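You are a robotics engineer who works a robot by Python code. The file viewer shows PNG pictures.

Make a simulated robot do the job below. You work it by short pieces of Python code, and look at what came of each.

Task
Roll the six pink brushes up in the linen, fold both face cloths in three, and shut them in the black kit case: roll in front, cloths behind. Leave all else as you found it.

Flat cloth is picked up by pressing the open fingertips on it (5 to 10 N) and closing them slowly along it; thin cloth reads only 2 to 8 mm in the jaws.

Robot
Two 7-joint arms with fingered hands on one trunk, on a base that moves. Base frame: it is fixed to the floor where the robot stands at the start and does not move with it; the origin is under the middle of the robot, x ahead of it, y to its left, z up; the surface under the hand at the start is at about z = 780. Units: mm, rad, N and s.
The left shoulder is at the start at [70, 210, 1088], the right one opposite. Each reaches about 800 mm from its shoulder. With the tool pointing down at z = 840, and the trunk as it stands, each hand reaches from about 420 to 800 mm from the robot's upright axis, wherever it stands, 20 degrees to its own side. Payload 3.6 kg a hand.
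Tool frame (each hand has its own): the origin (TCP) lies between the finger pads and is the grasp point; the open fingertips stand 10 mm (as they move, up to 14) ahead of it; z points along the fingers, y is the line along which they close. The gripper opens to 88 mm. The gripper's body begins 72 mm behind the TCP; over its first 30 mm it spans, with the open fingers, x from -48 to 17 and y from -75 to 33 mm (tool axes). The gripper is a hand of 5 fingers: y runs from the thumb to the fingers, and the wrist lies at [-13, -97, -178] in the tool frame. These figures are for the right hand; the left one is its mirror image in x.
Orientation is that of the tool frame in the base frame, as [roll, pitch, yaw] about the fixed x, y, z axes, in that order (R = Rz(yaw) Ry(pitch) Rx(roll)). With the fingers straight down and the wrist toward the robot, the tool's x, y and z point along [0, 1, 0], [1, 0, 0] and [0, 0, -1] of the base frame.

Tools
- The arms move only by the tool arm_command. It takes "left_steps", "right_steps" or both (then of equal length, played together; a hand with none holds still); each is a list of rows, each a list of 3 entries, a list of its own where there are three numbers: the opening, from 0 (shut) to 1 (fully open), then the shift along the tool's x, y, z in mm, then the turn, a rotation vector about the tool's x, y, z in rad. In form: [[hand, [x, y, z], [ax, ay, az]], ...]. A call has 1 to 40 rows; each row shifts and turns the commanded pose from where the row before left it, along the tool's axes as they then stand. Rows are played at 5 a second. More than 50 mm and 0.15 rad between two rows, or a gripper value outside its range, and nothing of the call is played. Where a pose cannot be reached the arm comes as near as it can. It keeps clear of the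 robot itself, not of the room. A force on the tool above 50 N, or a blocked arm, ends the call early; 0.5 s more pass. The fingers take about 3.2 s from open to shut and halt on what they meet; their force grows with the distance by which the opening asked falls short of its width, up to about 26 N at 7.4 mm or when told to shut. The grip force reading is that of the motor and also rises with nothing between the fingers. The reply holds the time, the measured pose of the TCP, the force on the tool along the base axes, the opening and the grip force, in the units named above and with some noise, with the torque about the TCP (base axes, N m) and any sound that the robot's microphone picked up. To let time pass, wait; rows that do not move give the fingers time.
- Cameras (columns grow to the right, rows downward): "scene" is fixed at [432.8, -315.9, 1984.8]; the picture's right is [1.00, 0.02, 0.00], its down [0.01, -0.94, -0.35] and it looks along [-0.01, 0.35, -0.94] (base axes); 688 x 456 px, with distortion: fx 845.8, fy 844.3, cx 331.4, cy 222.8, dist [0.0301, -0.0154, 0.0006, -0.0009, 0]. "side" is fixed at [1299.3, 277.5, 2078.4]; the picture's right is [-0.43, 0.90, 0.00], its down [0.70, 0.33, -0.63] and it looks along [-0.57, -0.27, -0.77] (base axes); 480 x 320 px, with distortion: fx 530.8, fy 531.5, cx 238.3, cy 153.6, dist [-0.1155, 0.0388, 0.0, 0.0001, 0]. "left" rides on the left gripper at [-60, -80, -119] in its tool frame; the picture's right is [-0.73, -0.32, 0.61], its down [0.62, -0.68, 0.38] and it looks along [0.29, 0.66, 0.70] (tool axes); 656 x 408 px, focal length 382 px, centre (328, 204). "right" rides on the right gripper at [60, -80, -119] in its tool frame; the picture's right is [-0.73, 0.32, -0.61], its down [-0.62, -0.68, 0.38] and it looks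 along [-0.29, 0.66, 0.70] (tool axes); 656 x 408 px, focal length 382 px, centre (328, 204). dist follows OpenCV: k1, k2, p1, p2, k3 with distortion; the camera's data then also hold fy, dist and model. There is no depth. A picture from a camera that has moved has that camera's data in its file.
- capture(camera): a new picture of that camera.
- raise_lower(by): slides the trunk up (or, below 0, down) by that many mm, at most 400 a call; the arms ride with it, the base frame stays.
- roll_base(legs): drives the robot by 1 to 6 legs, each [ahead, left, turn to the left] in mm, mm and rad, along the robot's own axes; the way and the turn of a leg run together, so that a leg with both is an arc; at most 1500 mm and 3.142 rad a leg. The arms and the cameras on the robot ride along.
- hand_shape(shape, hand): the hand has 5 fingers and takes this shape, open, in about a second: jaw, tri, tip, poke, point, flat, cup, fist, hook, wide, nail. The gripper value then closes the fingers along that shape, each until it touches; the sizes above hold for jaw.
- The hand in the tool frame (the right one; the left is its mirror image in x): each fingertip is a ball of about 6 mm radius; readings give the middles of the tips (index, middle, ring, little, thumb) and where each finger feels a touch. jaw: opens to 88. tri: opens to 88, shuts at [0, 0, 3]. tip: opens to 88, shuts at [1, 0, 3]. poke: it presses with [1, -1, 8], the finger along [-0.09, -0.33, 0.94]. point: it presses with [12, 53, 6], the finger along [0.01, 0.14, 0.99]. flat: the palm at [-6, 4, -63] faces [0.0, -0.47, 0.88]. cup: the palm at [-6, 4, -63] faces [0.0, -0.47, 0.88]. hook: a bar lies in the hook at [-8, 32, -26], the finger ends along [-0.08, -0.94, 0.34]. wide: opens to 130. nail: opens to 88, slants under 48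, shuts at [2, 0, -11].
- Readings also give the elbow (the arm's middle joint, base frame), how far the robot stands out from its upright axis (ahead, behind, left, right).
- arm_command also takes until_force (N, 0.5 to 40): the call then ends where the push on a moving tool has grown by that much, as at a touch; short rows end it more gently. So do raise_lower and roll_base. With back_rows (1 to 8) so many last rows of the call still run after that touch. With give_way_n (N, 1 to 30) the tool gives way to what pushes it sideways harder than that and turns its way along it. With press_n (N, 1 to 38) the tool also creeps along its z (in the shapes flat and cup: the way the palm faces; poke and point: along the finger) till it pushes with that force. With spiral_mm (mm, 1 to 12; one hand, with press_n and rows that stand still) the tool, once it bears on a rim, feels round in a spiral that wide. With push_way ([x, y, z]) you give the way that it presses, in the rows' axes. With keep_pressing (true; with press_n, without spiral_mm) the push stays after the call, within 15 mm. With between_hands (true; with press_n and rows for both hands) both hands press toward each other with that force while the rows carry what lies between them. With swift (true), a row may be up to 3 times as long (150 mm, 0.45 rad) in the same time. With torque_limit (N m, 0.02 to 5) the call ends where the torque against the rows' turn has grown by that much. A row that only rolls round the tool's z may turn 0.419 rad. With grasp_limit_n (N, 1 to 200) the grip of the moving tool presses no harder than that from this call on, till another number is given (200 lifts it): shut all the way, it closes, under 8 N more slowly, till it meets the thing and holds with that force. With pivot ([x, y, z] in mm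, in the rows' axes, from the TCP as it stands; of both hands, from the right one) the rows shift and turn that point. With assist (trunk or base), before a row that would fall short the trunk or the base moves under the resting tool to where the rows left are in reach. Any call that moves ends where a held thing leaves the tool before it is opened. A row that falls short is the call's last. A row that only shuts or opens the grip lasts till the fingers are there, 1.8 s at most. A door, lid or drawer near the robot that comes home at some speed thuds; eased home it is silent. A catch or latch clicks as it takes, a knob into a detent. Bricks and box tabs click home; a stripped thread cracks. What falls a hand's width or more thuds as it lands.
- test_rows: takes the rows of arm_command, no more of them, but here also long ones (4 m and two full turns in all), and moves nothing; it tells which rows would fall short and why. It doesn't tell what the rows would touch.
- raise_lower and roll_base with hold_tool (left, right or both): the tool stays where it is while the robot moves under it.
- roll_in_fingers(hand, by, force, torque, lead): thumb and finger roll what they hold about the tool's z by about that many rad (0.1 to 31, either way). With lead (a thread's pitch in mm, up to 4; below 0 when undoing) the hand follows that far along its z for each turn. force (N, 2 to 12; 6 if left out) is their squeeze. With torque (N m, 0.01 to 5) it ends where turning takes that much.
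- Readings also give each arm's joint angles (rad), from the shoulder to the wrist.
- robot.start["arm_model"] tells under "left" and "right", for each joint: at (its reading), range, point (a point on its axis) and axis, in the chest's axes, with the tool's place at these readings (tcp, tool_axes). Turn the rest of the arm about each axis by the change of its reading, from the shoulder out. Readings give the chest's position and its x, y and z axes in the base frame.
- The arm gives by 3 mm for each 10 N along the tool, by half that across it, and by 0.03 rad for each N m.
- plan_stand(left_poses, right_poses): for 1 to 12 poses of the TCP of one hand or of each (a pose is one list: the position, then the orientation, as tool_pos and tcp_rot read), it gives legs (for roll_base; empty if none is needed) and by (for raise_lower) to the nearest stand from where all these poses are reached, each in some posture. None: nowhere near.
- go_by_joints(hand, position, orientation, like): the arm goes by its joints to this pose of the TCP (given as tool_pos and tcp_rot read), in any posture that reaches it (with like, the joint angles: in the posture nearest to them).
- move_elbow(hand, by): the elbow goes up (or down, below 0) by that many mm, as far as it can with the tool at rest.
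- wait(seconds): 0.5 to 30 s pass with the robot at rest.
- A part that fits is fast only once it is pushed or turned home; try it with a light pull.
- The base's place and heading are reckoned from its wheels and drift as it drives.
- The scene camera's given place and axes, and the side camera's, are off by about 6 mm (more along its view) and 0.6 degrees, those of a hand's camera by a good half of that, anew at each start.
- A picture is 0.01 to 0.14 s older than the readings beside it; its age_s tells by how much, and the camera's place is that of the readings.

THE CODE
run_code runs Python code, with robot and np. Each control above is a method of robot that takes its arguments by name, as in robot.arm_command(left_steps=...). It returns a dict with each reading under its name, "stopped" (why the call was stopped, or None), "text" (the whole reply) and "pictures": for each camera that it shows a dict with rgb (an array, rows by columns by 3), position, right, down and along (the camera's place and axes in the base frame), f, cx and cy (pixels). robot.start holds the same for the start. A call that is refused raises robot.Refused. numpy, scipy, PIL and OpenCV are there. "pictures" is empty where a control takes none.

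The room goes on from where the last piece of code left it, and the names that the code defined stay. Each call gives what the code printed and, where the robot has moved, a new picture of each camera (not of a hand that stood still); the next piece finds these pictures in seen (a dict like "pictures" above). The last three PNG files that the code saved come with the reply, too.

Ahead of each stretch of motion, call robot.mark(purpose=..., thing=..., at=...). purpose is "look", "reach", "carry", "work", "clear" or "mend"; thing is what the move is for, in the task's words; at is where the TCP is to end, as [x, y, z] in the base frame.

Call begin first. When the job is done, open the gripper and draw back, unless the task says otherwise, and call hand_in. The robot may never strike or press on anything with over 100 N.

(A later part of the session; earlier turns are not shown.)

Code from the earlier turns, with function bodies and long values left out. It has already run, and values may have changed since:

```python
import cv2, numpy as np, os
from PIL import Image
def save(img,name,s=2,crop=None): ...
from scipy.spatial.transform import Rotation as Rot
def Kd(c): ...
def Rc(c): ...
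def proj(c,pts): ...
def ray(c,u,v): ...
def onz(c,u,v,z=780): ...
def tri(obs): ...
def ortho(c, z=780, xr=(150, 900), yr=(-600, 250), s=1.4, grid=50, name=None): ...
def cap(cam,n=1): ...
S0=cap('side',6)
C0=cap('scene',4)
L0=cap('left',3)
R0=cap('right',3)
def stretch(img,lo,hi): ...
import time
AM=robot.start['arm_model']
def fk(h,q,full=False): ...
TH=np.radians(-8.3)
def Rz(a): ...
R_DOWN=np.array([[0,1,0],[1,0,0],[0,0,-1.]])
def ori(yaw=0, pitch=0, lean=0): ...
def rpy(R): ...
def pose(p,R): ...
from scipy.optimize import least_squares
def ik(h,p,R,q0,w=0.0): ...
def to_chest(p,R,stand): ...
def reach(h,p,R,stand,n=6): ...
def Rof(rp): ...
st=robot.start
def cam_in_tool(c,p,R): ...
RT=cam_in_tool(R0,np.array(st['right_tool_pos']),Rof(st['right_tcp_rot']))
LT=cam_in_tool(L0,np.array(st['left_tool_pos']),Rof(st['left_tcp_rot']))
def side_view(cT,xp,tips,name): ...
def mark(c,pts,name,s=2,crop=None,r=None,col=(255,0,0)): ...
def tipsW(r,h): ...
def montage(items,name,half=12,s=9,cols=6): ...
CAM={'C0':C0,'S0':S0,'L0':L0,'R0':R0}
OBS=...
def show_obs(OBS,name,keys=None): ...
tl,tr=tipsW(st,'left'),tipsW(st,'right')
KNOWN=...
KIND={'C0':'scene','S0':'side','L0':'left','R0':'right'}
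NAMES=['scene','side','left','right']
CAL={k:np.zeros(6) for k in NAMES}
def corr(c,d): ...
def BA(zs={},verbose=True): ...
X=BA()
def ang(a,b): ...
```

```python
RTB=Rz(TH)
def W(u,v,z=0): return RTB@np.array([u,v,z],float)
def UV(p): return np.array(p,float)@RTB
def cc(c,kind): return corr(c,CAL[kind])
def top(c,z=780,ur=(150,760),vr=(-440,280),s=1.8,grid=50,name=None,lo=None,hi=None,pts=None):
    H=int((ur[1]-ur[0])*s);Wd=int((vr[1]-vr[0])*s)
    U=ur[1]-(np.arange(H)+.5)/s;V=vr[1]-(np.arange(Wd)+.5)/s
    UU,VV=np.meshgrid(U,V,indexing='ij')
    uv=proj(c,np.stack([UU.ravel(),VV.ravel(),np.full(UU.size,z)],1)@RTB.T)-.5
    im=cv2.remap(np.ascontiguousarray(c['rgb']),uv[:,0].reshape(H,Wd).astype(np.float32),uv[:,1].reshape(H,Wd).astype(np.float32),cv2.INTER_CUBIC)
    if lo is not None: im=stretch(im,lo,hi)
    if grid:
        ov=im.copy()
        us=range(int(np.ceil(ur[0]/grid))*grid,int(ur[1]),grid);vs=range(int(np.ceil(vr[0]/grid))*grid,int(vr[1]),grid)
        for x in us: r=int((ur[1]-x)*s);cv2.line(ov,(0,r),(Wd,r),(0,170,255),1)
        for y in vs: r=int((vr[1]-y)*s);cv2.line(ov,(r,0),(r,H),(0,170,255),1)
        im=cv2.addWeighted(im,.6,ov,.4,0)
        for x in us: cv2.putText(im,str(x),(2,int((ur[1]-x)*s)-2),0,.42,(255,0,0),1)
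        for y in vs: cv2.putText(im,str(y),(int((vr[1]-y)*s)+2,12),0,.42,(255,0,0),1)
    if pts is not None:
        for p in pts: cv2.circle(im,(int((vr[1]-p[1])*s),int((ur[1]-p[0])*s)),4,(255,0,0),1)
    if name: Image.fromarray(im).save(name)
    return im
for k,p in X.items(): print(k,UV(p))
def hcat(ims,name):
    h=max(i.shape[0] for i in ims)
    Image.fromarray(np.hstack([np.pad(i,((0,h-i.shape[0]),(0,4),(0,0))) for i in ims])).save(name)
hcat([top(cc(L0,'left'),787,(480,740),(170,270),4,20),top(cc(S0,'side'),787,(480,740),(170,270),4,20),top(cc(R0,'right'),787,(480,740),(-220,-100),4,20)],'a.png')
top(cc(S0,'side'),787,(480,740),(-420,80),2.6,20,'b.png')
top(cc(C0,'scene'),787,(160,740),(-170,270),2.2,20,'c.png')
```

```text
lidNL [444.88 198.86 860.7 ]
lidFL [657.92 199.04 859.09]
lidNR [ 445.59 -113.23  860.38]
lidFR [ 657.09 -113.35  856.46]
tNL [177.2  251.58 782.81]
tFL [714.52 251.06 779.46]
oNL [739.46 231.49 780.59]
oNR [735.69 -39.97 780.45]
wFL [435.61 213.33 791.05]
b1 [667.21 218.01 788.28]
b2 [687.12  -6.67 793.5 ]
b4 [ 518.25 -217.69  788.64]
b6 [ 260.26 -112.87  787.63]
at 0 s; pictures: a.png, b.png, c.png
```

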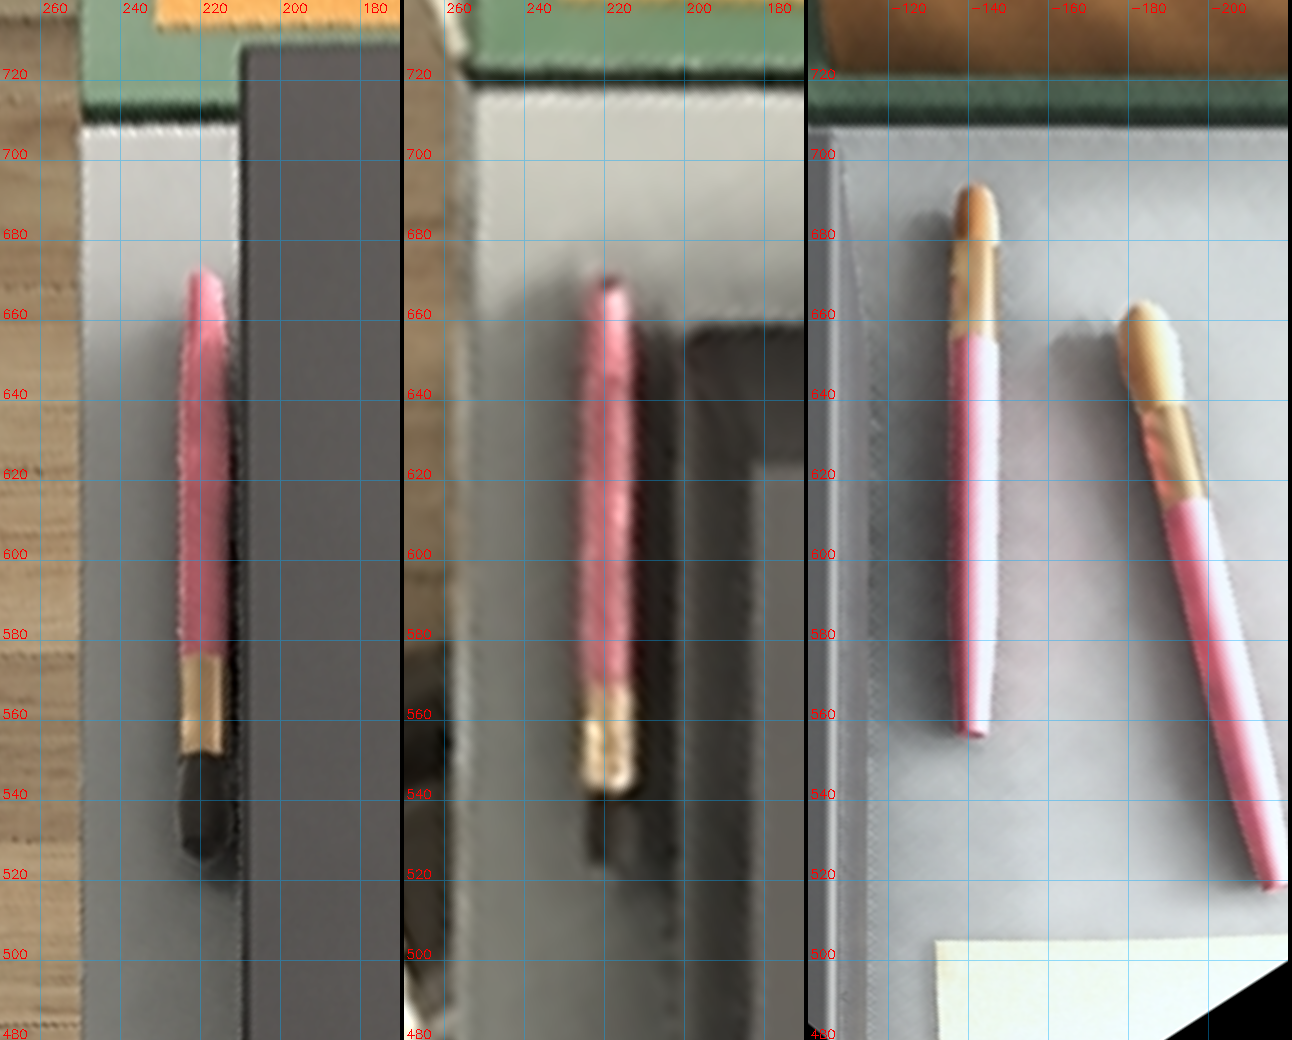

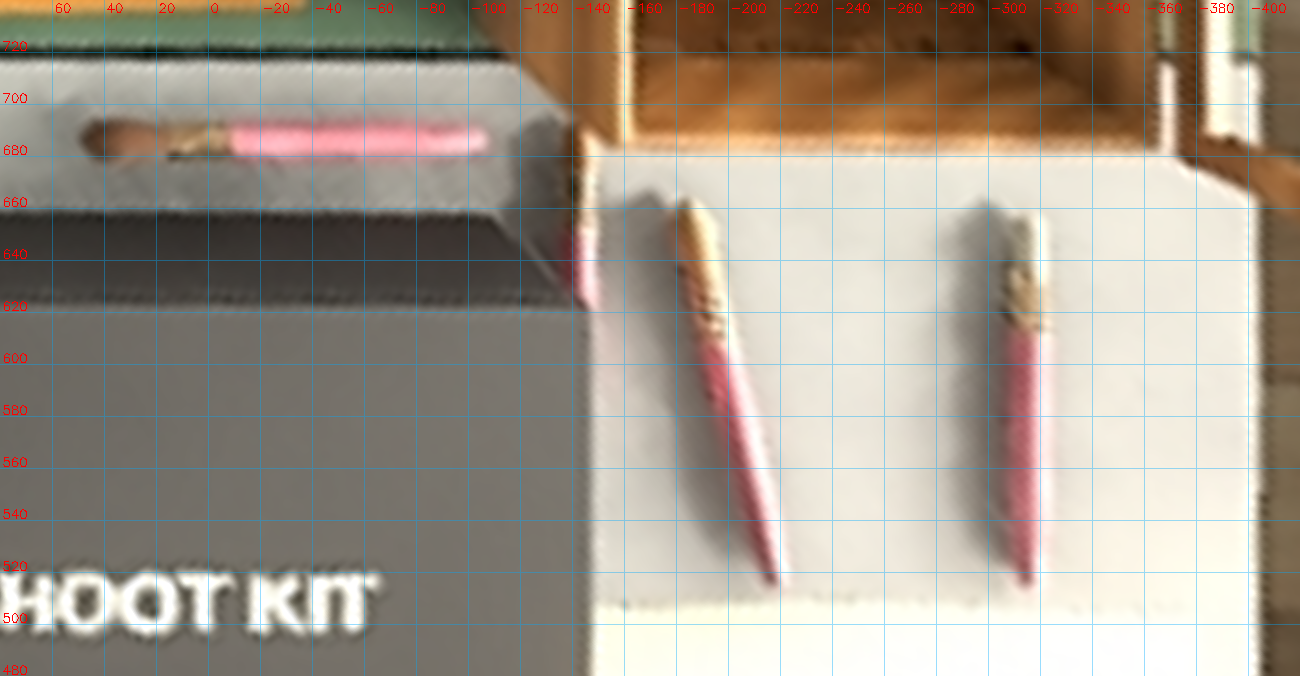

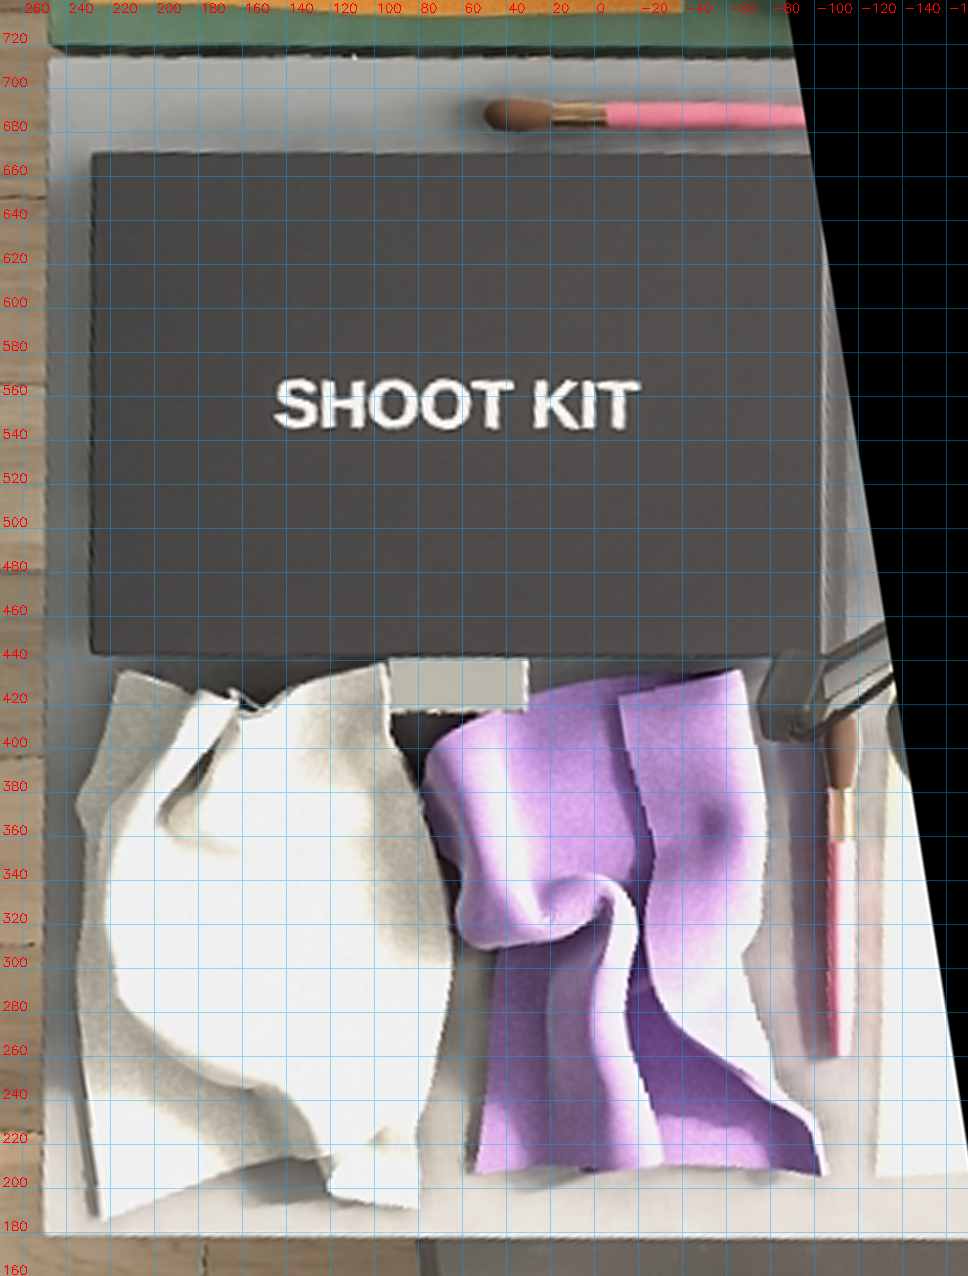

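```python
from scipy.spatial.transform import Slerp
from scipy.interpolate import PchipInterpolator
def O(yaw=0,pitch=0,lean=0): return ori(np.degrees(TH)+yaw,pitch,lean)
CMD={h:dict(p=np.array(st[h+'_tool_pos'],float),R=Rof(st[h+'_tcp_rot']),g=88.) for h in('left','right')}
LAST={'r':st}
def spline(start,wps,n=300):
    # wps: (p,R,g); None keeps the value before
    ps=[start['p']];Rs=[start['R']];gs=[start['g']]
    for p,R,g in wps:
        ps.append(ps[-1] if p is None else np.array(p,float));Rs.append(Rs[-1] if R is None else R);gs.append(gs[-1] if g is None else g)
    return np.array(ps),Rs,np.array(gs,float)
def seglen(ps,Rs,gs,v,w,gv):
    return np.array([max(np.linalg.norm(ps[i+1]-ps[i])/v[i],Rot.from_matrix(Rs[i].T@Rs[i+1]).magnitude()/w,abs(gs[i+1]-gs[i])/gv,1e-3) for i in range(len(ps)-1)])
def plan(paths,v=36,w=.125,gv=5.5,smooth=True,start=None):
    start=start or CMD
    D={h:spline(start[h],wps) for h,wps in paths.items()}
    m=len(next(iter(D.values()))[0])-1
    v=[v]*m if np.isscalar(v) else v
    L=np.max([seglen(*d,v,w,gv) for d in D.values()],0)
    t=np.r_[0,np.cumsum(L)];n=max(1,int(np.ceil(t[-1]-1e-6)))
    while True:
        ts=np.linspace(0,t[-1],n+1)[1:];out={};ok=True;ends={}
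        for h,(ps,Rs,gs) in D.items():
            pp=PchipInterpolator(t,ps@RTB)(ts)@RTB.T if smooth and m>1 else np.stack([np.interp(ts,t,ps[:,k]) for k in range(3)],1)
            RR=Slerp(t,Rot.from_matrix(np.array(Rs)))(np.clip(ts,0,t[-1])).as_matrix();gg=np.interp(ts,t,gs)
            rows=[];p0,Rr=ps[0],Rs[0]
            for p,R,g in zip(pp,RR,gg):
                d=Rr.T@(p-p0);a=Rot.from_matrix(Rr.T@R).as_rotvec()
                if np.linalg.norm(d)>49 or np.linalg.norm(a)>.148: ok=False
                rows.append([float(np.clip(g/GMAX[h],0,1)),[float(x) for x in d],[float(x) for x in a]]);p0,Rr=p,R
            out[h]=rows;ends[h]=[dict(p=p,R=R,g=g) for p,R,g in zip(pp,RR,gg)]
        if ok: return out,ends
        n+=1
GMAX={'left':88.,'right':88.}
def test(paths,**k):
    k.setdefault('gv',1e3)
    rows,ends=plan(paths,**k);n=len(next(iter(rows.values())))
    if n>40:
        idx=np.unique(np.round(np.linspace(0,n-1,41)[1:]).astype(int));rows={}
        for h,e in ends.items():
            p0,Rr=CMD[h]['p'],CMD[h]['R'];rows[h]=[]
            for i in idx:
                rows[h].append([float(np.clip(e[i]['g']/GMAX[h],0,1)),[float(x) for x in Rr.T@(e[i]['p']-p0)],[float(x) for x in Rot.from_matrix(Rr.T@e[i]['R']).as_rotvec()]]);p0,Rr=e[i]['p'],e[i]['R']
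    return robot.test_rows(**{h+'_steps':r for h,r in rows.items()})['text']
for nm,u,v_,R in [('B3',620,-155,O(90,-8)),('B3 lean',610,-155,O(90,-8,-10)),('B4',585,-201,O(103)),('B4 lean',585,-201,O(103,0,-10)),('B5',582,-315,O(90)),('B6',332,-111,O(90)),('B2',695,-35,O(0,8)),('put',440,-257,O(0))]:
    print(nm,test({'right':[(W(u,v_,900),R,30),(W(u,v_,790),None,None)]}))
print('B1',test({'left':[(W(605,235,900),O(-90,-12),30),(W(605,235,790),None,None)]}))
```

```text
B3 right hand would fall short: row 12, 13, 14, 15 (row 12: joint 1, 5 at its end (1 is at the shoulder); short by 20.0 mm and 0.105 rad; another posture of the arm reaches the last pose; with assist the robot looks for a place from which the rows are in reach)
right fingertips at the last pose, as now bent (base frame): [[593.0, -194.0, 796.0], [607.0, -195.0, 795.0], [621.0, -197.0, 798.0], [633.0, -203.0, 814.0], [584.0, -292.0, 783.0]]
B3 lean right hand would fall short: row 13, 14, 15 (row 13: joint 1, 5 at its end (1 is at the shoulder); short by 11.0 mm and 0.0 rad; another posture of the arm reaches the last pose; with assist the robot looks for a place from which the rows are in reach)
right fingertips at the last pose, as now bent (base frame): [[583.0, -193.0, 795.0], [597.0, -194.0, 796.0], [610.0, -196.0, 802.0], [619.0, -202.0, 819.0], [573.0, -290.0, 783.0]]
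B4 right hand would fall short: row 16, 17 (row 16: joint 1, 5 at its end (1 is at the shoulder); short by 39.0 mm and 0.0 rad; another posture of the arm reaches the last pose; with assist the robot looks for a place from which the rows are in reach)
right fingertips at the last pose, as now bent (base frame): [[540.0, -235.0, 789.0], [554.0, -233.0, 788.0], [568.0, -232.0, 791.0], [581.0, -232.0, 807.0], [553.0, -333.0, 790.0]]
B4 lean right hand would fall short: row 16, 17 (row 16: joint 1, 5 at its end (1 is at the shoulder); short by 4.0 mm and 0.0 rad; another posture of the arm reaches the last pose; with assist the robot looks for a place from which the rows are in reach)
right fingertips at the last pose, as now bent (base frame): [[541.0, -235.0, 788.0], [555.0, -233.0, 789.0], [568.0, -232.0, 795.0], [578.0, -233.0, 813.0], [554.0, -334.0, 790.0]]
B5 right hand would fall short: row 14, 15 (row 14: joint 1, 5 at its end (1 is at the shoulder); short by 20.0 mm and 0.0 rad; another posture of the arm reaches the last pose; with assist the robot looks for a place from which the rows are in reach)
right fingertips at the last pose, as now bent (base frame): [[532.0, -347.0, 789.0], [546.0, -348.0, 788.0], [560.0, -350.0, 791.0], [572.0, -354.0, 807.0], [523.0, -445.0, 790.0]]
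B6 right hand would fall short: row 7, 8, 9 (row 7: joint 4 at its end (1 is at the shoulder); short by 5.0 mm and 0.017 rad; another posture of the arm reaches the last pose; with assist the robot looks for a place from which the rows are in reach)
right fingertips at the last pose, as now bent (base frame): [[314.0, -109.0, 788.0], [328.0, -110.0, 787.0], [342.0, -112.0, 790.0], [355.0, -115.0, 806.0], [305.0, -207.0, 789.0]]
B2 right hand would fall short: row 5, 6, 7, 8, 9, 10, 11 (row 5: joint 1, 2 at its end (1 is at the shoulder); short by 28.0 mm and 0.017 rad; another posture of the arm reaches the last pose; with assist the robot looks for a place from which the rows are in reach)
right fingertips at the last pose, as now bent (base frame): [[731.0, -137.0, 782.0], [729.0, -151.0, 781.0], [728.0, -165.0, 784.0], [726.0, -178.0, 800.0], [633.0, -128.0, 797.0]]
put every row is in reach
right fingertips at the last pose, as now bent (base frame): [[447.0, -320.0, 789.0], [446.0, -334.0, 788.0], [444.0, -348.0, 791.0], [440.0, -360.0, 807.0], [348.0, -311.0, 789.0]]
B1 left hand would fall short: row 11, 12, 13, 14, 15, 16, 17 (row 11: joint 1, 2, 5 at its end (1 is at the shoulder); short by 12.0 mm and 0.087 rad; no clear posture reaches the last pose from here; it does with the base 100.0 mm ahead and 0.0 to the left; it does with the tool turned by [0.314, -0.419, 0.07] rad about the base axes; with assist the robot looks for a place from which the rows are in reach)
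left fingertips at the last pose, as now bent (base frame): [[620.0, 99.0, 799.0], [634.0, 95.0, 798.0], [648.0, 94.0, 801.0], [661.0, 97.0, 816.0], [639.0, 194.0, 779.0]]
at 0 s; pictures: scene, side
```

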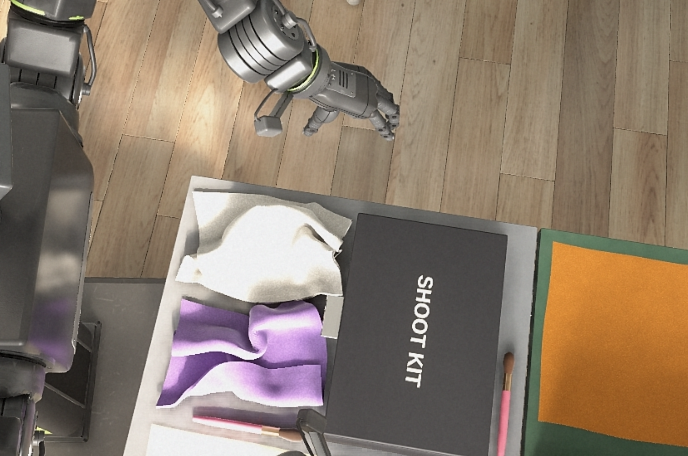

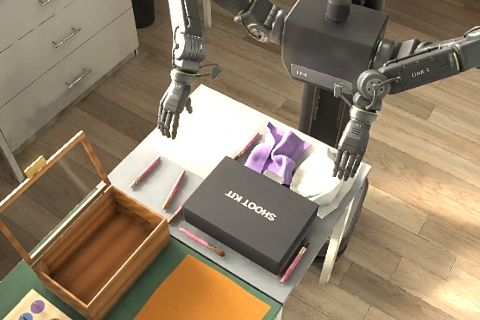

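```python
from scipy.optimize import minimize
def ikm(h,p,R,q0,lim=None):
    lo,hi=np.array(AM[h]['range']).T.copy();lo=lo.copy();hi=hi.copy()
    lo[3]=0.1
    def f(q):
        T,A=fk(h,q)
        m=np.minimum(q-lo,hi-q)
        return np.r_[(T-p),200*Rot.from_matrix(A@R.T).as_rotvec(),np.exp(-m/.2)*1.0]
    def J(q):
        T,A,pts,axs=fk(h,q,True);m=np.minimum(q-lo,hi-q);sg=np.where(q-lo<hi-q,1,-1)
        return np.vstack([np.cross(axs,T-pts).T,200*axs.T,np.diag(-sg*np.exp(-m/.2)/.2)])
    r=least_squares(f,np.clip(q0,lo+.01,hi-.01),J,max_nfev=80)
    q=r.x;m=np.minimum(q-lo,hi-q)
    return q,np.linalg.norm(r.fun[:6]),m.min()
QA=np.array([1.3,.7,-1.55,.95,2.1,-1.17,-1.4]);QB=np.array([1.1,.7,-1.2,1.5,.6,-.9,.8])
targets=[('B1',W(605,236,790),O(90,10),QA),('B2',W(695,-35,790),O(0,8),QB),('B3',W(615,-158,790),O(90,-8),QA),('B4',W(585,-201,790),O(103),QA),('B5',W(582,-315,790),O(90),QA),('B6',W(332,-111,790),O(90),QA),('put',W(440,-257,790),O(0),QB),('B1up',W(605,236,910),O(90,10),QA),('B2up',W(695,-35,910),O(0,8),QB),('putup',W(440,-257,900),O(0),QB)]
t0=time.time()
for stand in [(2,0,0,1088),(2,0,.3,1088),(2,0,.5,1088),(2,0,.5,1138),(40,0,.5,1138),(40,40,.5,1138),(40,-50,.5,1138),(40,-50,.35,1138),(40,-50,.35,1188),(0,40,.7,1138)]:
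    s=''
    for nm,p,R,q0 in targets:
        q,e,m=ikm('right',*to_chest(p,R,stand),q0);s+=f'{nm}:{m:.2f}'+('' if e<1 else f'(e{e:.0f})')+' '
    print(stand,s)
print(time.time()-t0)
```

```text
(2, 0, 0, 1088) B1:0.01(e32) B2:0.51 B3:0.32 B4:0.24 B5:0.21 B6:0.12 put:0.15 B1up:0.02(e25) B2up:0.41 putup:0.05 
(2, 0, 0.3, 1088) B1:0.50 B2:0.47 B3:0.40 B4:0.30 B5:0.23 B6:-0.03 put:0.03 B1up:0.39 B2up:0.34 putup:-0.08 
(2, 0, 0.5, 1088) B1:0.58 B2:0.43 B3:0.32 B4:0.33 B5:0.24 B6:-0.08 put:0.02 B1up:0.46 B2up:0.24 putup:-0.09 
(2, 0, 0.5, 1138) B1:0.62 B2:0.51 B3:0.42 B4:0.39 B5:0.28 B6:0.03 put:0.13 B1up:0.51 B2up:0.32 putup:-0.06 
(40, 0, 0.5, 1138) B1:0.67 B2:0.46 B3:0.22 B4:0.45 B5:0.34 B6:-0.04 put:0.06 B1up:0.55 B2up:0.26 putup:-0.14 
(40, 40, 0.5, 1138) B1:0.67 B2:0.50 B3:0.19 B4:0.37 B5:0.24 B6:0.03 put:0.16 B1up:0.54 B2up:0.26 putup:-0.02 
(40, -50, 0.5, 1138) B1:0.65 B2:0.42 B3:0.27 B4:0.51 B5:0.44 B6:-0.11 put:-0.04 B1up:0.55 B2up:0.26 putup:-0.27 
(40, -50, 0.35, 1138) B1:0.55 B2:0.45 B3:0.59 B4:0.51 B5:0.43 B6:-0.07 put:-0.04 B1up:0.51 B2up:0.33 putup:-0.26 
(40, -50, 0.35, 1188) B1:0.47 B2:0.50 B3:0.60 B4:0.55 B5:0.48 B6:0.07 put:0.11 B1up:0.55 B2up:0.38 putup:-0.18 
(0, 40, 0.7, 1138) B1:0.67 B2:0.60 B3:0.19 B4:0.27 B5:0.09 B6:0.13 put:0.28 B1up:0.50 B2up:0.61 putup:-0.05 
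2.3385796546936035
at 0 s; pictures: none, as the robot has not moved
```

```python
tg=[t for t in targets if t[0]!='B6']
tg[-1]=('putup',W(450,-257,860),O(0,5),QB)
res=[]
for x,y in [(2,0),(-30,0),(-30,30),(-60,30),(0,30),(-30,-30)]:
  for hd in (.2,.3,.45,.6):
    for z in (1138,1178,1218):
        stand=(x,y,hd,z);ms=[]
        for nm,p,R,q0 in tg:
            q,e,m=ikm('right',*to_chest(p,R,stand),q0);ms.append(m if e<1 else -e)
        res.append((min(ms),stand,np.array(ms)))
res.sort(key=lambda r:-r[0]);print([t[0] for t in tg])
for r in res[:10]: print(r[1],r[2])
print()
for r in [r for r in res if r[1][:2]==(2,0)][:5]: print(r[1],r[2])
```

```text
['B1', 'B2', 'B3', 'B4', 'B5', 'put', 'B1up', 'B2up', 'putup']
(-30, -30, 0.6, 1218) [0.28 0.67 0.41 0.38 0.28 0.35 0.55 0.46 0.2 ]
(2, 0, 0.6, 1218) [0.62 0.66 0.41 0.39 0.25 0.35 0.61 0.43 0.2 ]
(0, 30, 0.3, 1178) [0.42 0.6  0.35 0.31 0.2  0.3  0.5  0.45 0.2 ]
(2, 0, 0.45, 1218) [0.51 0.64 0.42 0.39 0.28 0.34 0.58 0.45 0.19]
(-30, 0, 0.45, 1178) [0.2  0.61 0.36 0.32 0.22 0.29 0.48 0.44 0.19]
(-30, 0, 0.6, 1178) [0.55 0.63 0.35 0.32 0.19 0.29 0.53 0.4  0.19]
(0, 30, 0.45, 1178) [0.63 0.61 0.36 0.32 0.2  0.29 0.55 0.41 0.18]
(0, 30, 0.45, 1218) [0.61 0.67 0.35 0.32 0.18 0.4  0.59 0.48 0.26]
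(-30, 0, 0.6, 1218) [0.53 0.7  0.34 0.32 0.17 0.41 0.56 0.48 0.27]
(0, 30, 0.6, 1218) [0.61 0.7  0.34 0.32 0.14 0.3  0.61 0.46 0.28]

(2, 0, 0.6, 1218) [0.62 0.66 0.41 0.39 0.25 0.35 0.61 0.43 0.2 ]
(2, 0, 0.45, 1218) [0.51 0.64 0.42 0.39 0.28 0.34 0.58 0.45 0.19]
(2, 0, 0.45, 1178) [0.6  0.58 0.43 0.39 0.29 0.22 0.55 0.4  0.11]
(2, 0, 0.3, 1138) [0.45 0.53 0.42 0.35 0.29 0.14 0.44 0.39 0.07]
(2, 0, 0.6, 1138) [0.55 0.51 0.16 0.38 0.26 0.14 0.52 0.26 0.05]
at 0 s; pictures: none, as the robot has not moved
```

```python
for stand in [(2,0,.45,1218),(2,0,.35,1198),(2,0,.35,1218),(-10,15,.4,1208)]:
    s=''
    for nm,p,R,q0 in [t for t in targets if t[0] in('B1','B3','B5','B6')]+[(f'put{u}/{z}',W(u,-257,z),O(0),QB) for u in (360,400) for z in (790,830,870)]:
        q,e,m=ikm('right',*to_chest(p,R,stand),q0);s+=f'{nm}:{m:.2f}'+('' if e<1 else f'(e{e:.0f})')+' '
    print(stand,s);print(q)
stand=(2,0,.4,1218)
q1,e,m=ikm('right',*to_chest(W(570,-215,960),O(103),stand),QA);print(q1,e,m)
q0=np.array(st['right_joint angles'])
for s in np.linspace(0,1,9):
    T,A,pts,_=fk('right',q0+(q1-q0)*s,True);f=lambda p:UV(Rz(stand[2])@p+[stand[0],stand[1],stand[3]])
    print(round(s,2),f(T),f(pts[3]))
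```

```text
(2, 0, 0.45, 1218) B1:0.51 B3:0.42 B5:0.28 B6:0.26 put360/790:0.21 put360/830:0.09 put360/870:-0.02 put400/790:0.27 put400/830:0.15 put400/870:0.04 
[ 0.56  2.01 -1.85  2.47 -0.38 -0.84  2.3 ]
(2, 0, 0.35, 1198) B1:0.21 B3:0.42 B5:0.29 B6:0.22 put360/790:0.14 put360/830:0.02 put360/870:-0.09 put400/790:0.20 put400/830:0.09 put400/870:-0.01 
[ 0.59  2.   -1.69  2.52 -0.15 -0.82  2.06]
(2, 0, 0.35, 1218) B1:0.10(e5) B3:0.41 B5:0.29 B6:0.28 put360/790:0.20 put360/830:0.08 put360/870:-0.04 put400/790:0.26 put400/830:0.14 put400/870:0.04 
[ 0.62  1.93 -1.76  2.48 -0.21 -0.84  2.09]
(-10, 15, 0.4, 1208) B1:0.30 B3:0.36 B5:0.21 B6:0.28 put360/790:0.21 put360/830:0.10 put360/870:-0.01 put400/790:0.28 put400/830:0.17 put400/870:0.07 
[ 0.53  2.03 -1.71  2.45 -0.27 -0.75  2.21]
[-0.    1.73 -0.44  1.53  2.48 -1.11 -1.69] 0.002099226646188159 0.3008158034215296
0.0 [ 565.19   30.53 1165.78] [ 356.89 -280.89 1420.59]
0.12 [ 584.79  -19.43 1150.82] [ 356.27 -302.08 1405.15]
0.25 [ 596.08  -66.38 1131.57] [ 355.38 -321.55 1387.77]
0.38 [ 600.61 -108.48 1108.56] [ 354.31 -339.07 1368.62]
0.5 [ 599.94 -144.41 1082.35] [ 353.17 -354.43 1347.9 ]
0.62 [ 595.48 -173.33 1053.57] [ 352.03 -367.47 1325.83]
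0.75 [ 588.41 -194.77 1022.95] [ 350.98 -378.05 1302.65]
0.88 [ 579.67 -208.59  991.41] [ 350.07 -386.05 1278.63]
1.0 [ 570. -215.  960.] [ 349.36 -391.4  1254.04]
at 0 s; pictures: none, as the robot has not moved
```

```python
def rep(r,keys=('tool_pos','ft_force','gripper_width','finger_force'),hands=('left','right')):
    LAST['r']=r
    print('t',r.get('time'),'stopped:',r.get('stopped'))
    for h in hands:
        R=Rof(r[h+'_tcp_rot']);e=Rot.from_matrix((RTB@R_DOWN).T@R).as_euler('ZXY',degrees=True)
        print(' ',h,'uvz',UV(r[h+'_tool_pos']),'ypl',e*[-1,1,1],'F',UV(r[h+'_ft_force']),'w',r[h+'_gripper_width'],'grip',r[h+'_finger_force'],{k:v for k,v in r.items() if k.startswith(h) and 'touch' in k})
    ex=[k for k in r if k not in st and not k.startswith(('left','right'))]
    if ex: print('  ',{k:r[k] for k in ex})
def sync(r,hands=('left','right')):
    for h in hands: CMD[h]['p']=np.array(r[h+'_tool_pos'],float);CMD[h]['R']=Rof(r[h+'_tcp_rot'])
def mk(purpose,thing,p): robot.mark(purpose=purpose,thing=thing,at=[round(float(x),1) for x in p])
mk('reach','pink brush',W(585,-201,787))
r=robot.raise_lower(by=125);rep(r)
r=robot.roll_base(legs=[[-10,12,0.43]]);rep(r);sync(r);print(r['text'])
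for nm,u,v_,R in [('B4',585,-201,O(103)),('B5',582,-315,O(90))]:
    print(nm,test({'right':[(W(u,v_,900),R,30),(W(u,v_,790),None,None)]}))
```

```text
t 2.0 stopped: None
  left uvz [ 421.32  229.22 1175.6 ] ypl [ 8.6   0.09 -0.11] F [-0.31  0.06 -0.5 ] w 87.6 grip 0.0 {}
  right uvz [ 535.59 -191.09 1157.6 ] ypl [8.43 0.02 0.23] F [-0.46 -0.98  0.1 ] w 87.6 grip 0.1 {}
t 3.8 stopped: None
  left uvz [ 274.63  391.04 1176.8 ] ypl [33.29  0.02 -0.11] F [-0.2  -0.03 -0.2 ] w 87.6 grip 0.1 {}
  right uvz [ 554.46   57.14 1158.1 ] ypl [33.18 -0.02  0.17] F [ 0.62 -0.82 -0.3 ] w 87.6 grip 0.2 {}
time: 3.8
left_tool_pos: [328.2, 347.3, 1176.8]
left_tcp_rot: [3.142, 0.002, 2.007]
left_ft_force: [-0.2, 0.0, -0.2]
left_torque: [0.02, -0.04, -0.01]
left_gripper_width: 87.6
left_finger_force: 0.1
left_shape: jaw
left_fingertips: [[-4.9, 48.9, 3.0], [9.1, 49.9, 3.1], [23.5, 49.6, 0.0], [36.1, 48.1, -16.1], [0.4, -50.7, 1.3]]
left_joint angles: [-0.37, 2.403, 0.71, 2.229, 1.639, -0.97, 1.297]
left_elbow: [-20.0, 449.0, 1429.0]
right_tool_pos: [556.9, -23.5, 1158.1]
right_tcp_rot: [-3.142, -0.003, 2.005]
right_ft_force: [0.5, -0.9, -0.3]
right_torque: [0.08, 0.03, 0.04]
right_gripper_width: 87.6
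right_finger_force: 0.2
right_shape: jaw
right_fingertips: [[5.2, 48.7, 1.3], [-9.4, 50.0, 3.1], [-22.2, 49.5, -0.2], [-35.9, 47.9, -16.7], [0.2, -50.3, 0.4]]
right_joint angles: [-0.3, 2.332, 0.37, 2.044, 1.695, -0.763, 0.92]
right_elbow: [312.0, -310.0, 1414.0]
trunk travel left (down, up): [-749.0, 191.0]
robot x, y, heading: [-13.8, 9.3, 0.434]
stands out: [570.0, 270.0, 480.0, 500.0]
chest position: [-8.6, 9.0, 1212.8]
chest axes: [[0.9079, 0.4193, -0.0023], [-0.4193, 0.9079, 0.0011], [0.0026, 0.0, 1.0]]
B4 every row is in reach
right fingertips at the last pose, as now bent (base frame): [[539.0, -234.0, 789.0], [553.0, -232.0, 788.0], [567.0, -231.0, 791.0], [580.0, -232.0, 807.0], [552.0, -333.0, 790.0]]
B5 every row is in reach
right fingertips at the last pose, as now bent (base frame): [[530.0, -346.0, 789.0], [544.0, -347.0, 788.0], [558.0, -349.0, 791.0], [571.0, -353.0, 807.0], [521.0, -445.0, 790.0]]
at 4 s; pictures: scene, right, left, side
```

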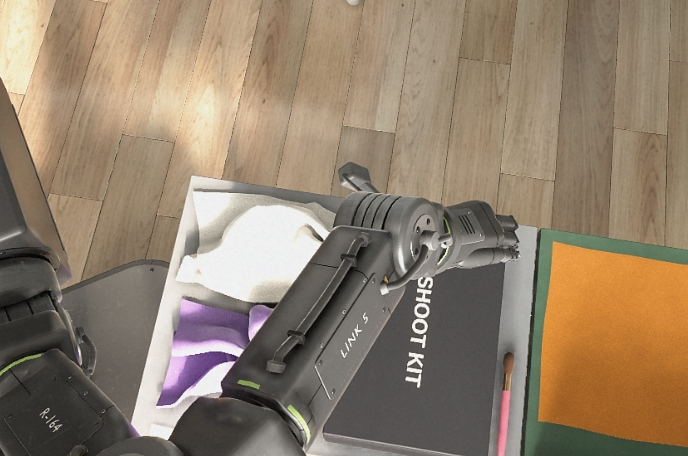

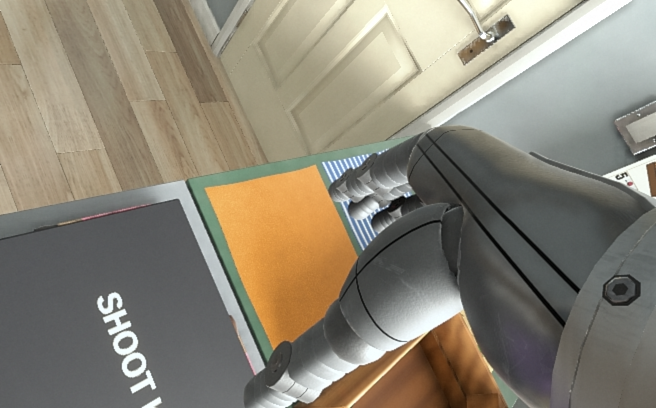

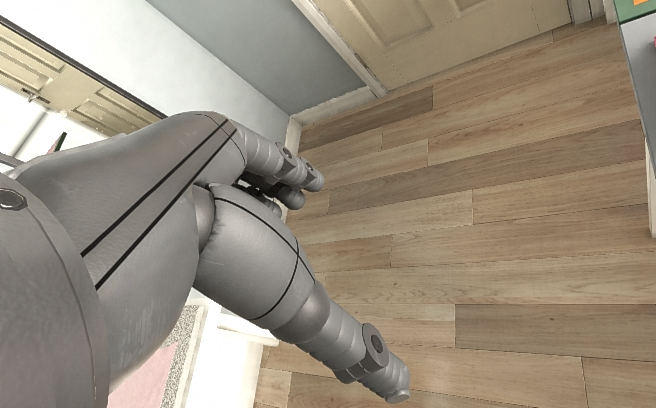

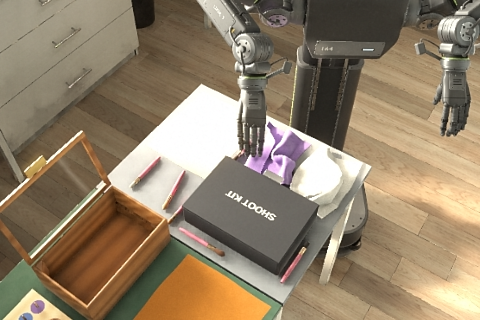

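```python
R1=cap('right',2);C1=cap('scene',2);S1=cap('side',3);r1=r
def tl_(paths,h='right'):
    # long rows straight between the waypoints
    rows={}
    for h,wps in paths.items():
        ps,Rs,gs=spline(CMD[h],wps);rows[h+'_steps']=[[float(np.clip(gs[i+1]/GMAX[h],0,1)),[float(x) for x in Rs[i].T@(ps[i+1]-ps[i])],[float(x) for x in Rot.from_matrix(Rs[i].T@Rs[i+1]).as_rotvec()]] for i in range(len(ps)-1)]
    return '\n'.join(l for l in robot.test_rows(**rows)['text'].split('\n') if 'fingertips' not in l)
def cyc(u,v_,R,zu=880,up=400):
    return [(W(u,v_,zu),R,30),(W(u,v_,787),None,None),(W(u,v_,zu),None,None),(W(up+60,-257,835),O(15,5),None),(W(up,-257,810),O(0),None),(W(up,-257,788),None,None),(W(up+10,-257,830),None,None)]
B=dict(B4=(585,-201,O(103)),B5=(582,-315,O(90)),B3=(615,-158,O(90,-8),900),B2=(695,-35,O(0,8),900),B1=(605,236,O(90,10),900))
for nm in B: print(nm,tl_({'right':cyc(*B[nm],up=365)}))
print(tl_({'right':cyc(*B['B4'])+cyc(*B['B5'])+cyc(*B['B3'])}))
```

```text
B4 every row is in reach
B5 every row is in reach
B3 every row is in reach
B2 right hand would fall short: row 2, 3 (row 2: joint 1, 2 at its end (1 is at the shoulder); short by 84.0 mm and 0.0 rad; another posture of the arm reaches the last pose; with assist the robot looks for a place from which the rows are in reach)
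B1 right hand would fall short: row 1, 2, 3, 4 (row 1: joint 1, 2 at its end (1 is at the shoulder); short by 92.0 mm and 0.279 rad; another posture of the arm reaches the last pose; with assist the robot looks for a place from which the rows are in reach)
every row is in reach
at 4 s; pictures: scene, side
```

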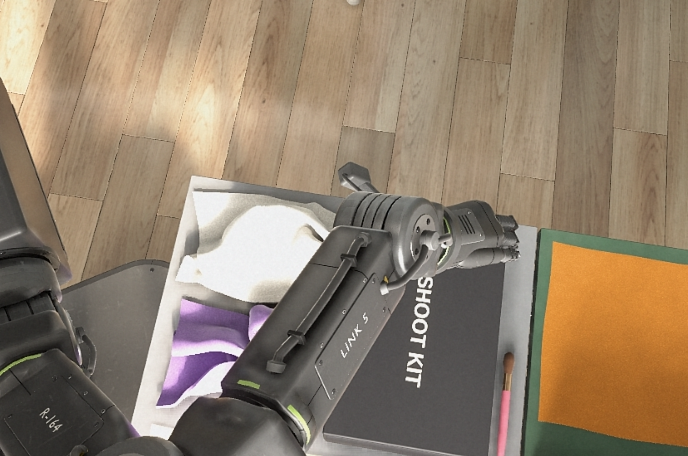

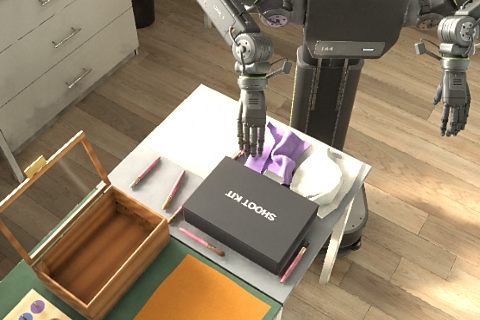

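```python
def go(paths,v=36,w=.125,gv=5.5,smooth=True,hold=0,quiet=False,**kw):
    rows,ends=plan(paths,v=v,w=w,gv=gv,smooth=smooth)
    for h in rows:
        rows[h]+=[[rows[h][-1][0],[0,0,0],[0,0,0]]]*hold
    n=len(next(iter(rows.values())))
    for i in range(0,n,40):
        r=robot.arm_command(**{h+'_steps':x[i:i+40] for h,x in rows.items()},**kw)
        if r['stopped']: break
    for h in rows: CMD[h]=dict(ends[h][-1])
    if r['stopped'] or any(k in kw for k in('press_n','give_way_n')):
        sync(r,rows.keys())
    if not quiet or r['stopped']:
        print('rows',n,end=' ');rep(r,hands=rows.keys())
    LAST['r']=r
    for h in rows:
        e=np.linalg.norm(CMD[h]['p']-r[h+'_tool_pos'])
        if e>3: print('  !!',h,'off by',round(e,1))
    return r
mk('reach','pink brush',W(585,-201,787))
r=go({'right':[(W(582,-185,960),O(92),42),(W(585,-201,860),O(103),30)]},v=42,w=.14,gv=6)
print(r['text'])
R2=cap('right',3);S2=cap('side',4);r2=r
mark(cc(R2,'right'),[W(518,-217,787),W(664,-183,787),X['lidFR'],X['lidNR'],X['oNR']]+list(tipsW(r,'right')),'a.png',2)
mark(cc(S2,'side'),tipsW(r,'right'),'b.png',8,(130,90,260,230),r=6)
```

```text
rows 11 t 7.3 stopped: None
  right uvz [ 583.58 -200.66  861.1 ] ypl [102.92   0.09   0.  ] F [ 0.34 -0.96  0.1 ] w 29.2 grip 0.0 {}
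time: 7.3
left_tool_pos: [327.8, 347.2, 1177.0]
left_tcp_rot: [3.142, 0.002, 2.007]
left_ft_force: [-0.3, 0.6, -0.3]
left_torque: [-0.06, -0.05, -0.06]
left_gripper_width: 87.6
left_finger_force: 0.1
left_shape: jaw
left_fingertips: [[-4.9, 48.9, 3.0], [9.1, 49.9, 3.1], [23.5, 49.6, 0.0], [36.1, 48.1, -16.1], [0.4, -50.7, 1.3]]
left_joint angles: [-0.37, 2.403, 0.71, 2.227, 1.639, -0.97, 1.297]
left_elbow: [-19.0, 449.0, 1429.0]
right_tool_pos: [548.5, -282.8, 861.1]
right_tcp_rot: [-3.14, 0.0, -3.061]
right_ft_force: [0.2, -1.0, 0.1]
right_torque: [0.11, 0.01, -0.01]
right_gripper_width: 29.2
right_finger_force: 0.0
right_shape: jaw
right_fingertips: [[4.9, 20.8, 3.2], [-8.6, 21.4, 3.0], [-21.9, 21.8, 0.2], [-36.2, 22.6, -9.1], [-0.4, -20.7, 3.3]]
right_joint angles: [0.538, 1.457, -0.998, 1.293, 2.321, -1.115, -1.754]
right_elbow: [306.0, -409.0, 1170.0]
right joints allow a turn about the tool's z of: [0.873, -0.349]
trunk travel left (down, up): [-749.0, 191.0]
robot x, y, heading: [-13.8, 9.3, 0.434]
stands out: [510.0, 270.0, 480.0, 660.0]
chest position: [-9.2, 8.8, 1212.9]
chest axes: [[0.908, 0.4189, -0.0017], [-0.4189, 0.908, 0.001], [0.002, -0.0002, 1.0]]
at 7 s; pictures: scene, right, side, a.png, b.png
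```

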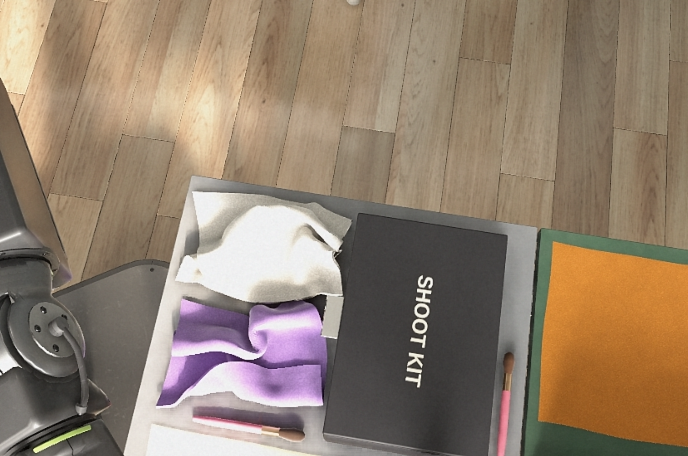

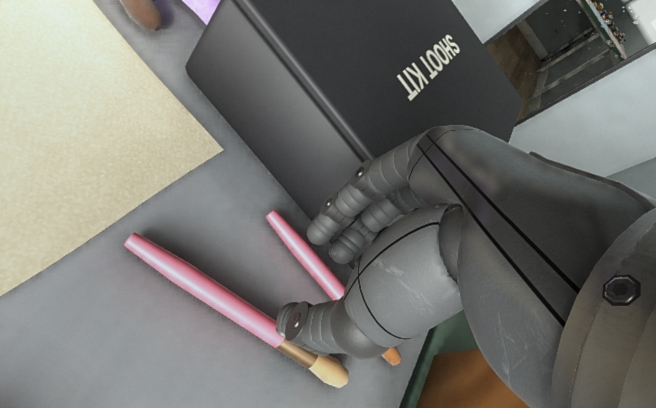

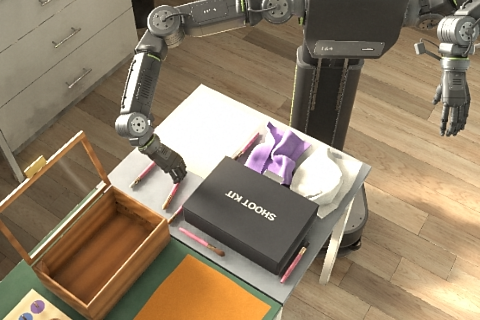

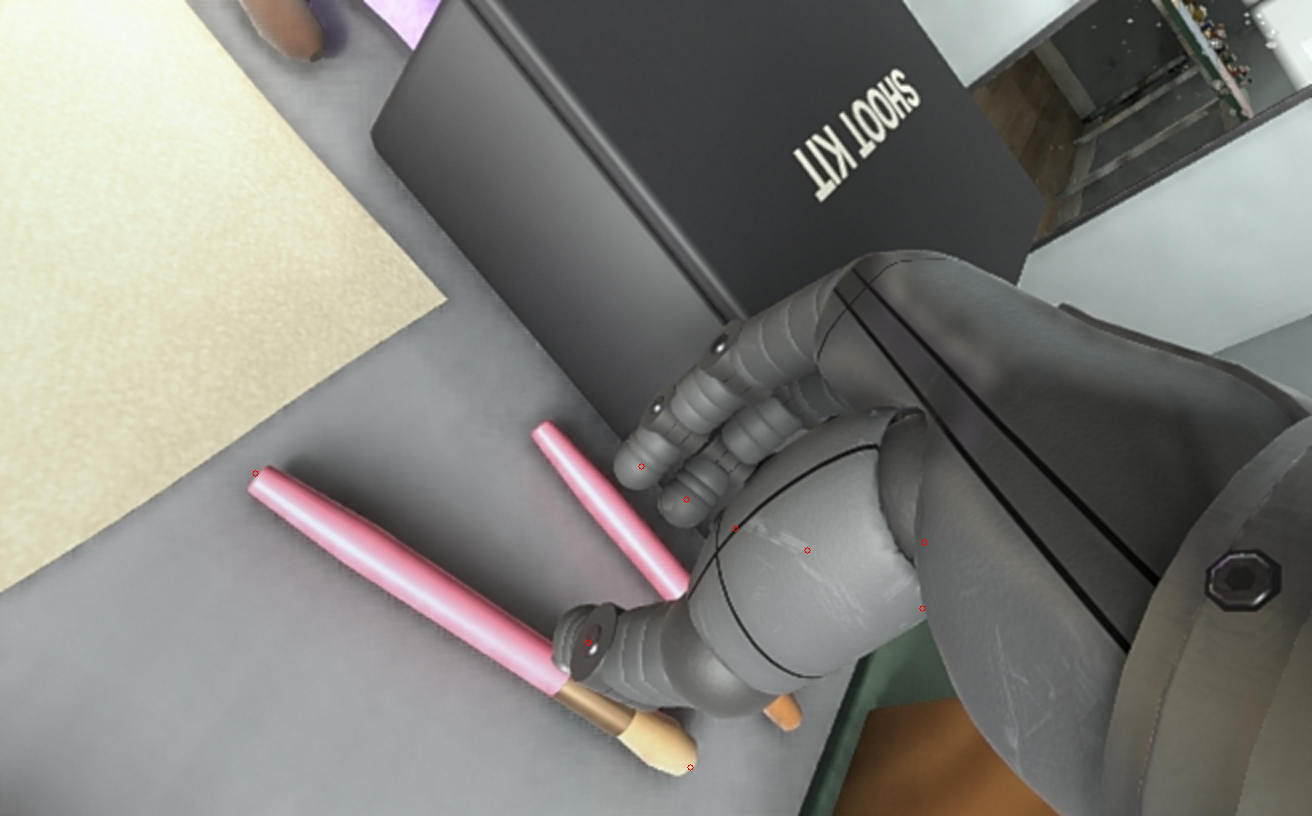

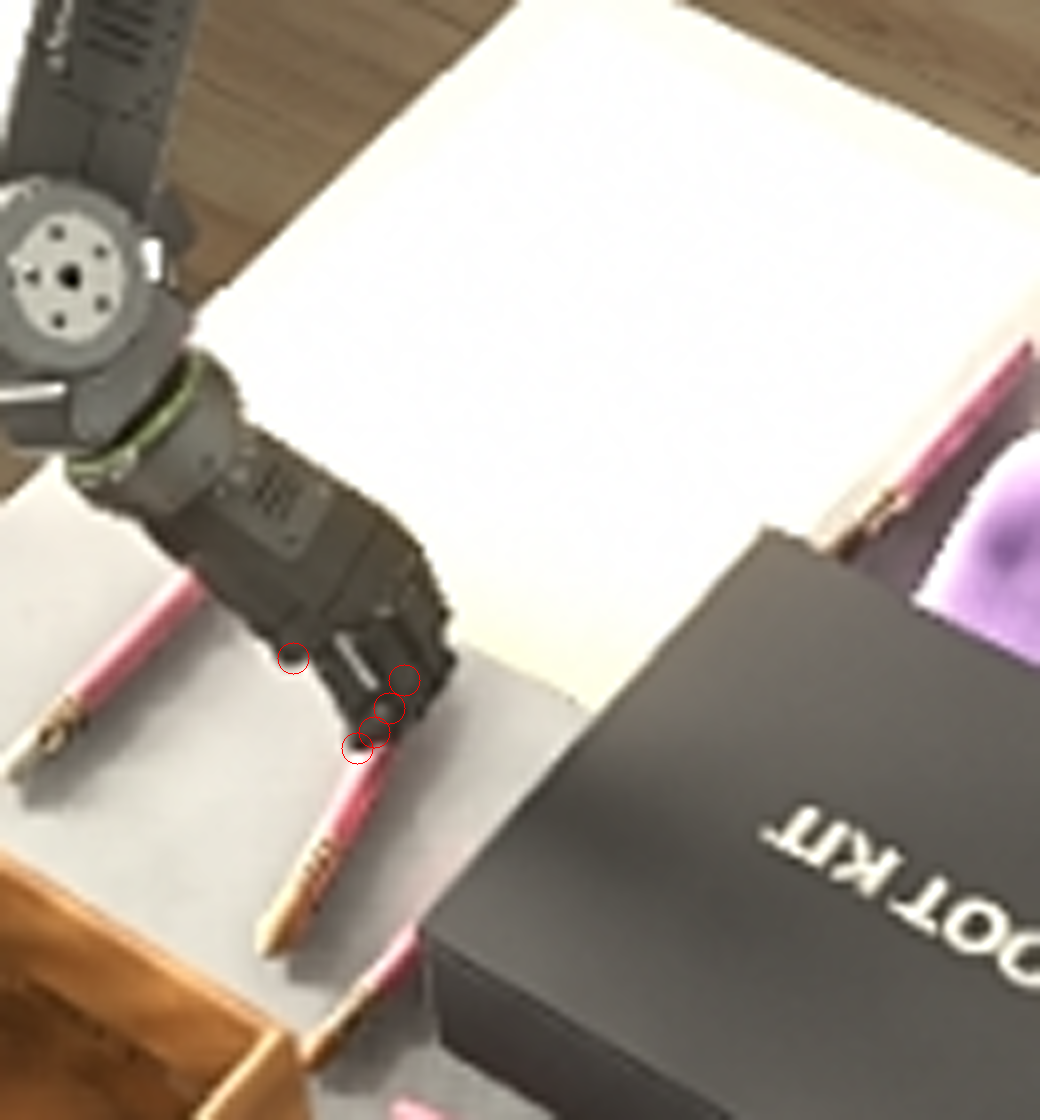

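```python
CAM.update(R1=R1,R2=R2,S2=S2,C1=C1,S1=S1);KIND.update(R1='right',R2='right',S2='side',C1='scene',S1='side')
OBS['b4']['R2']=(129.5,240.3);OBS['b4']['R0']=(158.3,385.3)
OBS['b3']={'R0':(124,290.3),'R2':(270.5,214)}
OBS['b4t']={'R0':(231,243),'R2':(346,383.5),'S0':(163.5,209)}
OBS['b4f']={'R0':(209,284),'R2':(282,342.5)}
OBS['linFL']={'R0':(61.7,332.5),'R2':(223.5,150)}
OBS['lidFL']['R1']=(181,199);OBS['tFL']['R1']=(185.5,180);OBS['oNL']['R1']=(204.5,187);OBS['lidFL']['R2']=(523,104)
OBS['box']={'R0':(215.5,164),'R2':(434,355)}
show_obs({k:{c:uv for c,uv in o.items() if c in('R0','R1','R2')} for k,o in OBS.items()},'a.png')
RT2=cam_in_tool(cc(R2,'right'),np.array(r2['right_tool_pos']),Rof(r2['right_tcp_rot']))
def onplane(c,u,v,n,d):
    w=ray(c,u,v);n=np.array(n,float);t=(d-n@c['position'])/(n@w);return c['position']+t*w
for nm,(u,v),xp in [('PIP',(360,172.5),12),('DIP',(328.5,204),11),('thumbIP',(296,322),7)]: print(nm,onplane(RT2,u,v,[1,0,0],xp))
```

```text
PIP [ 12.    37.81 -23.84]
DIP [11.   29.85 -4.89]
thumbIP [  7.   -28.7  -13.55]
at 7 s; pictures: a.png
```

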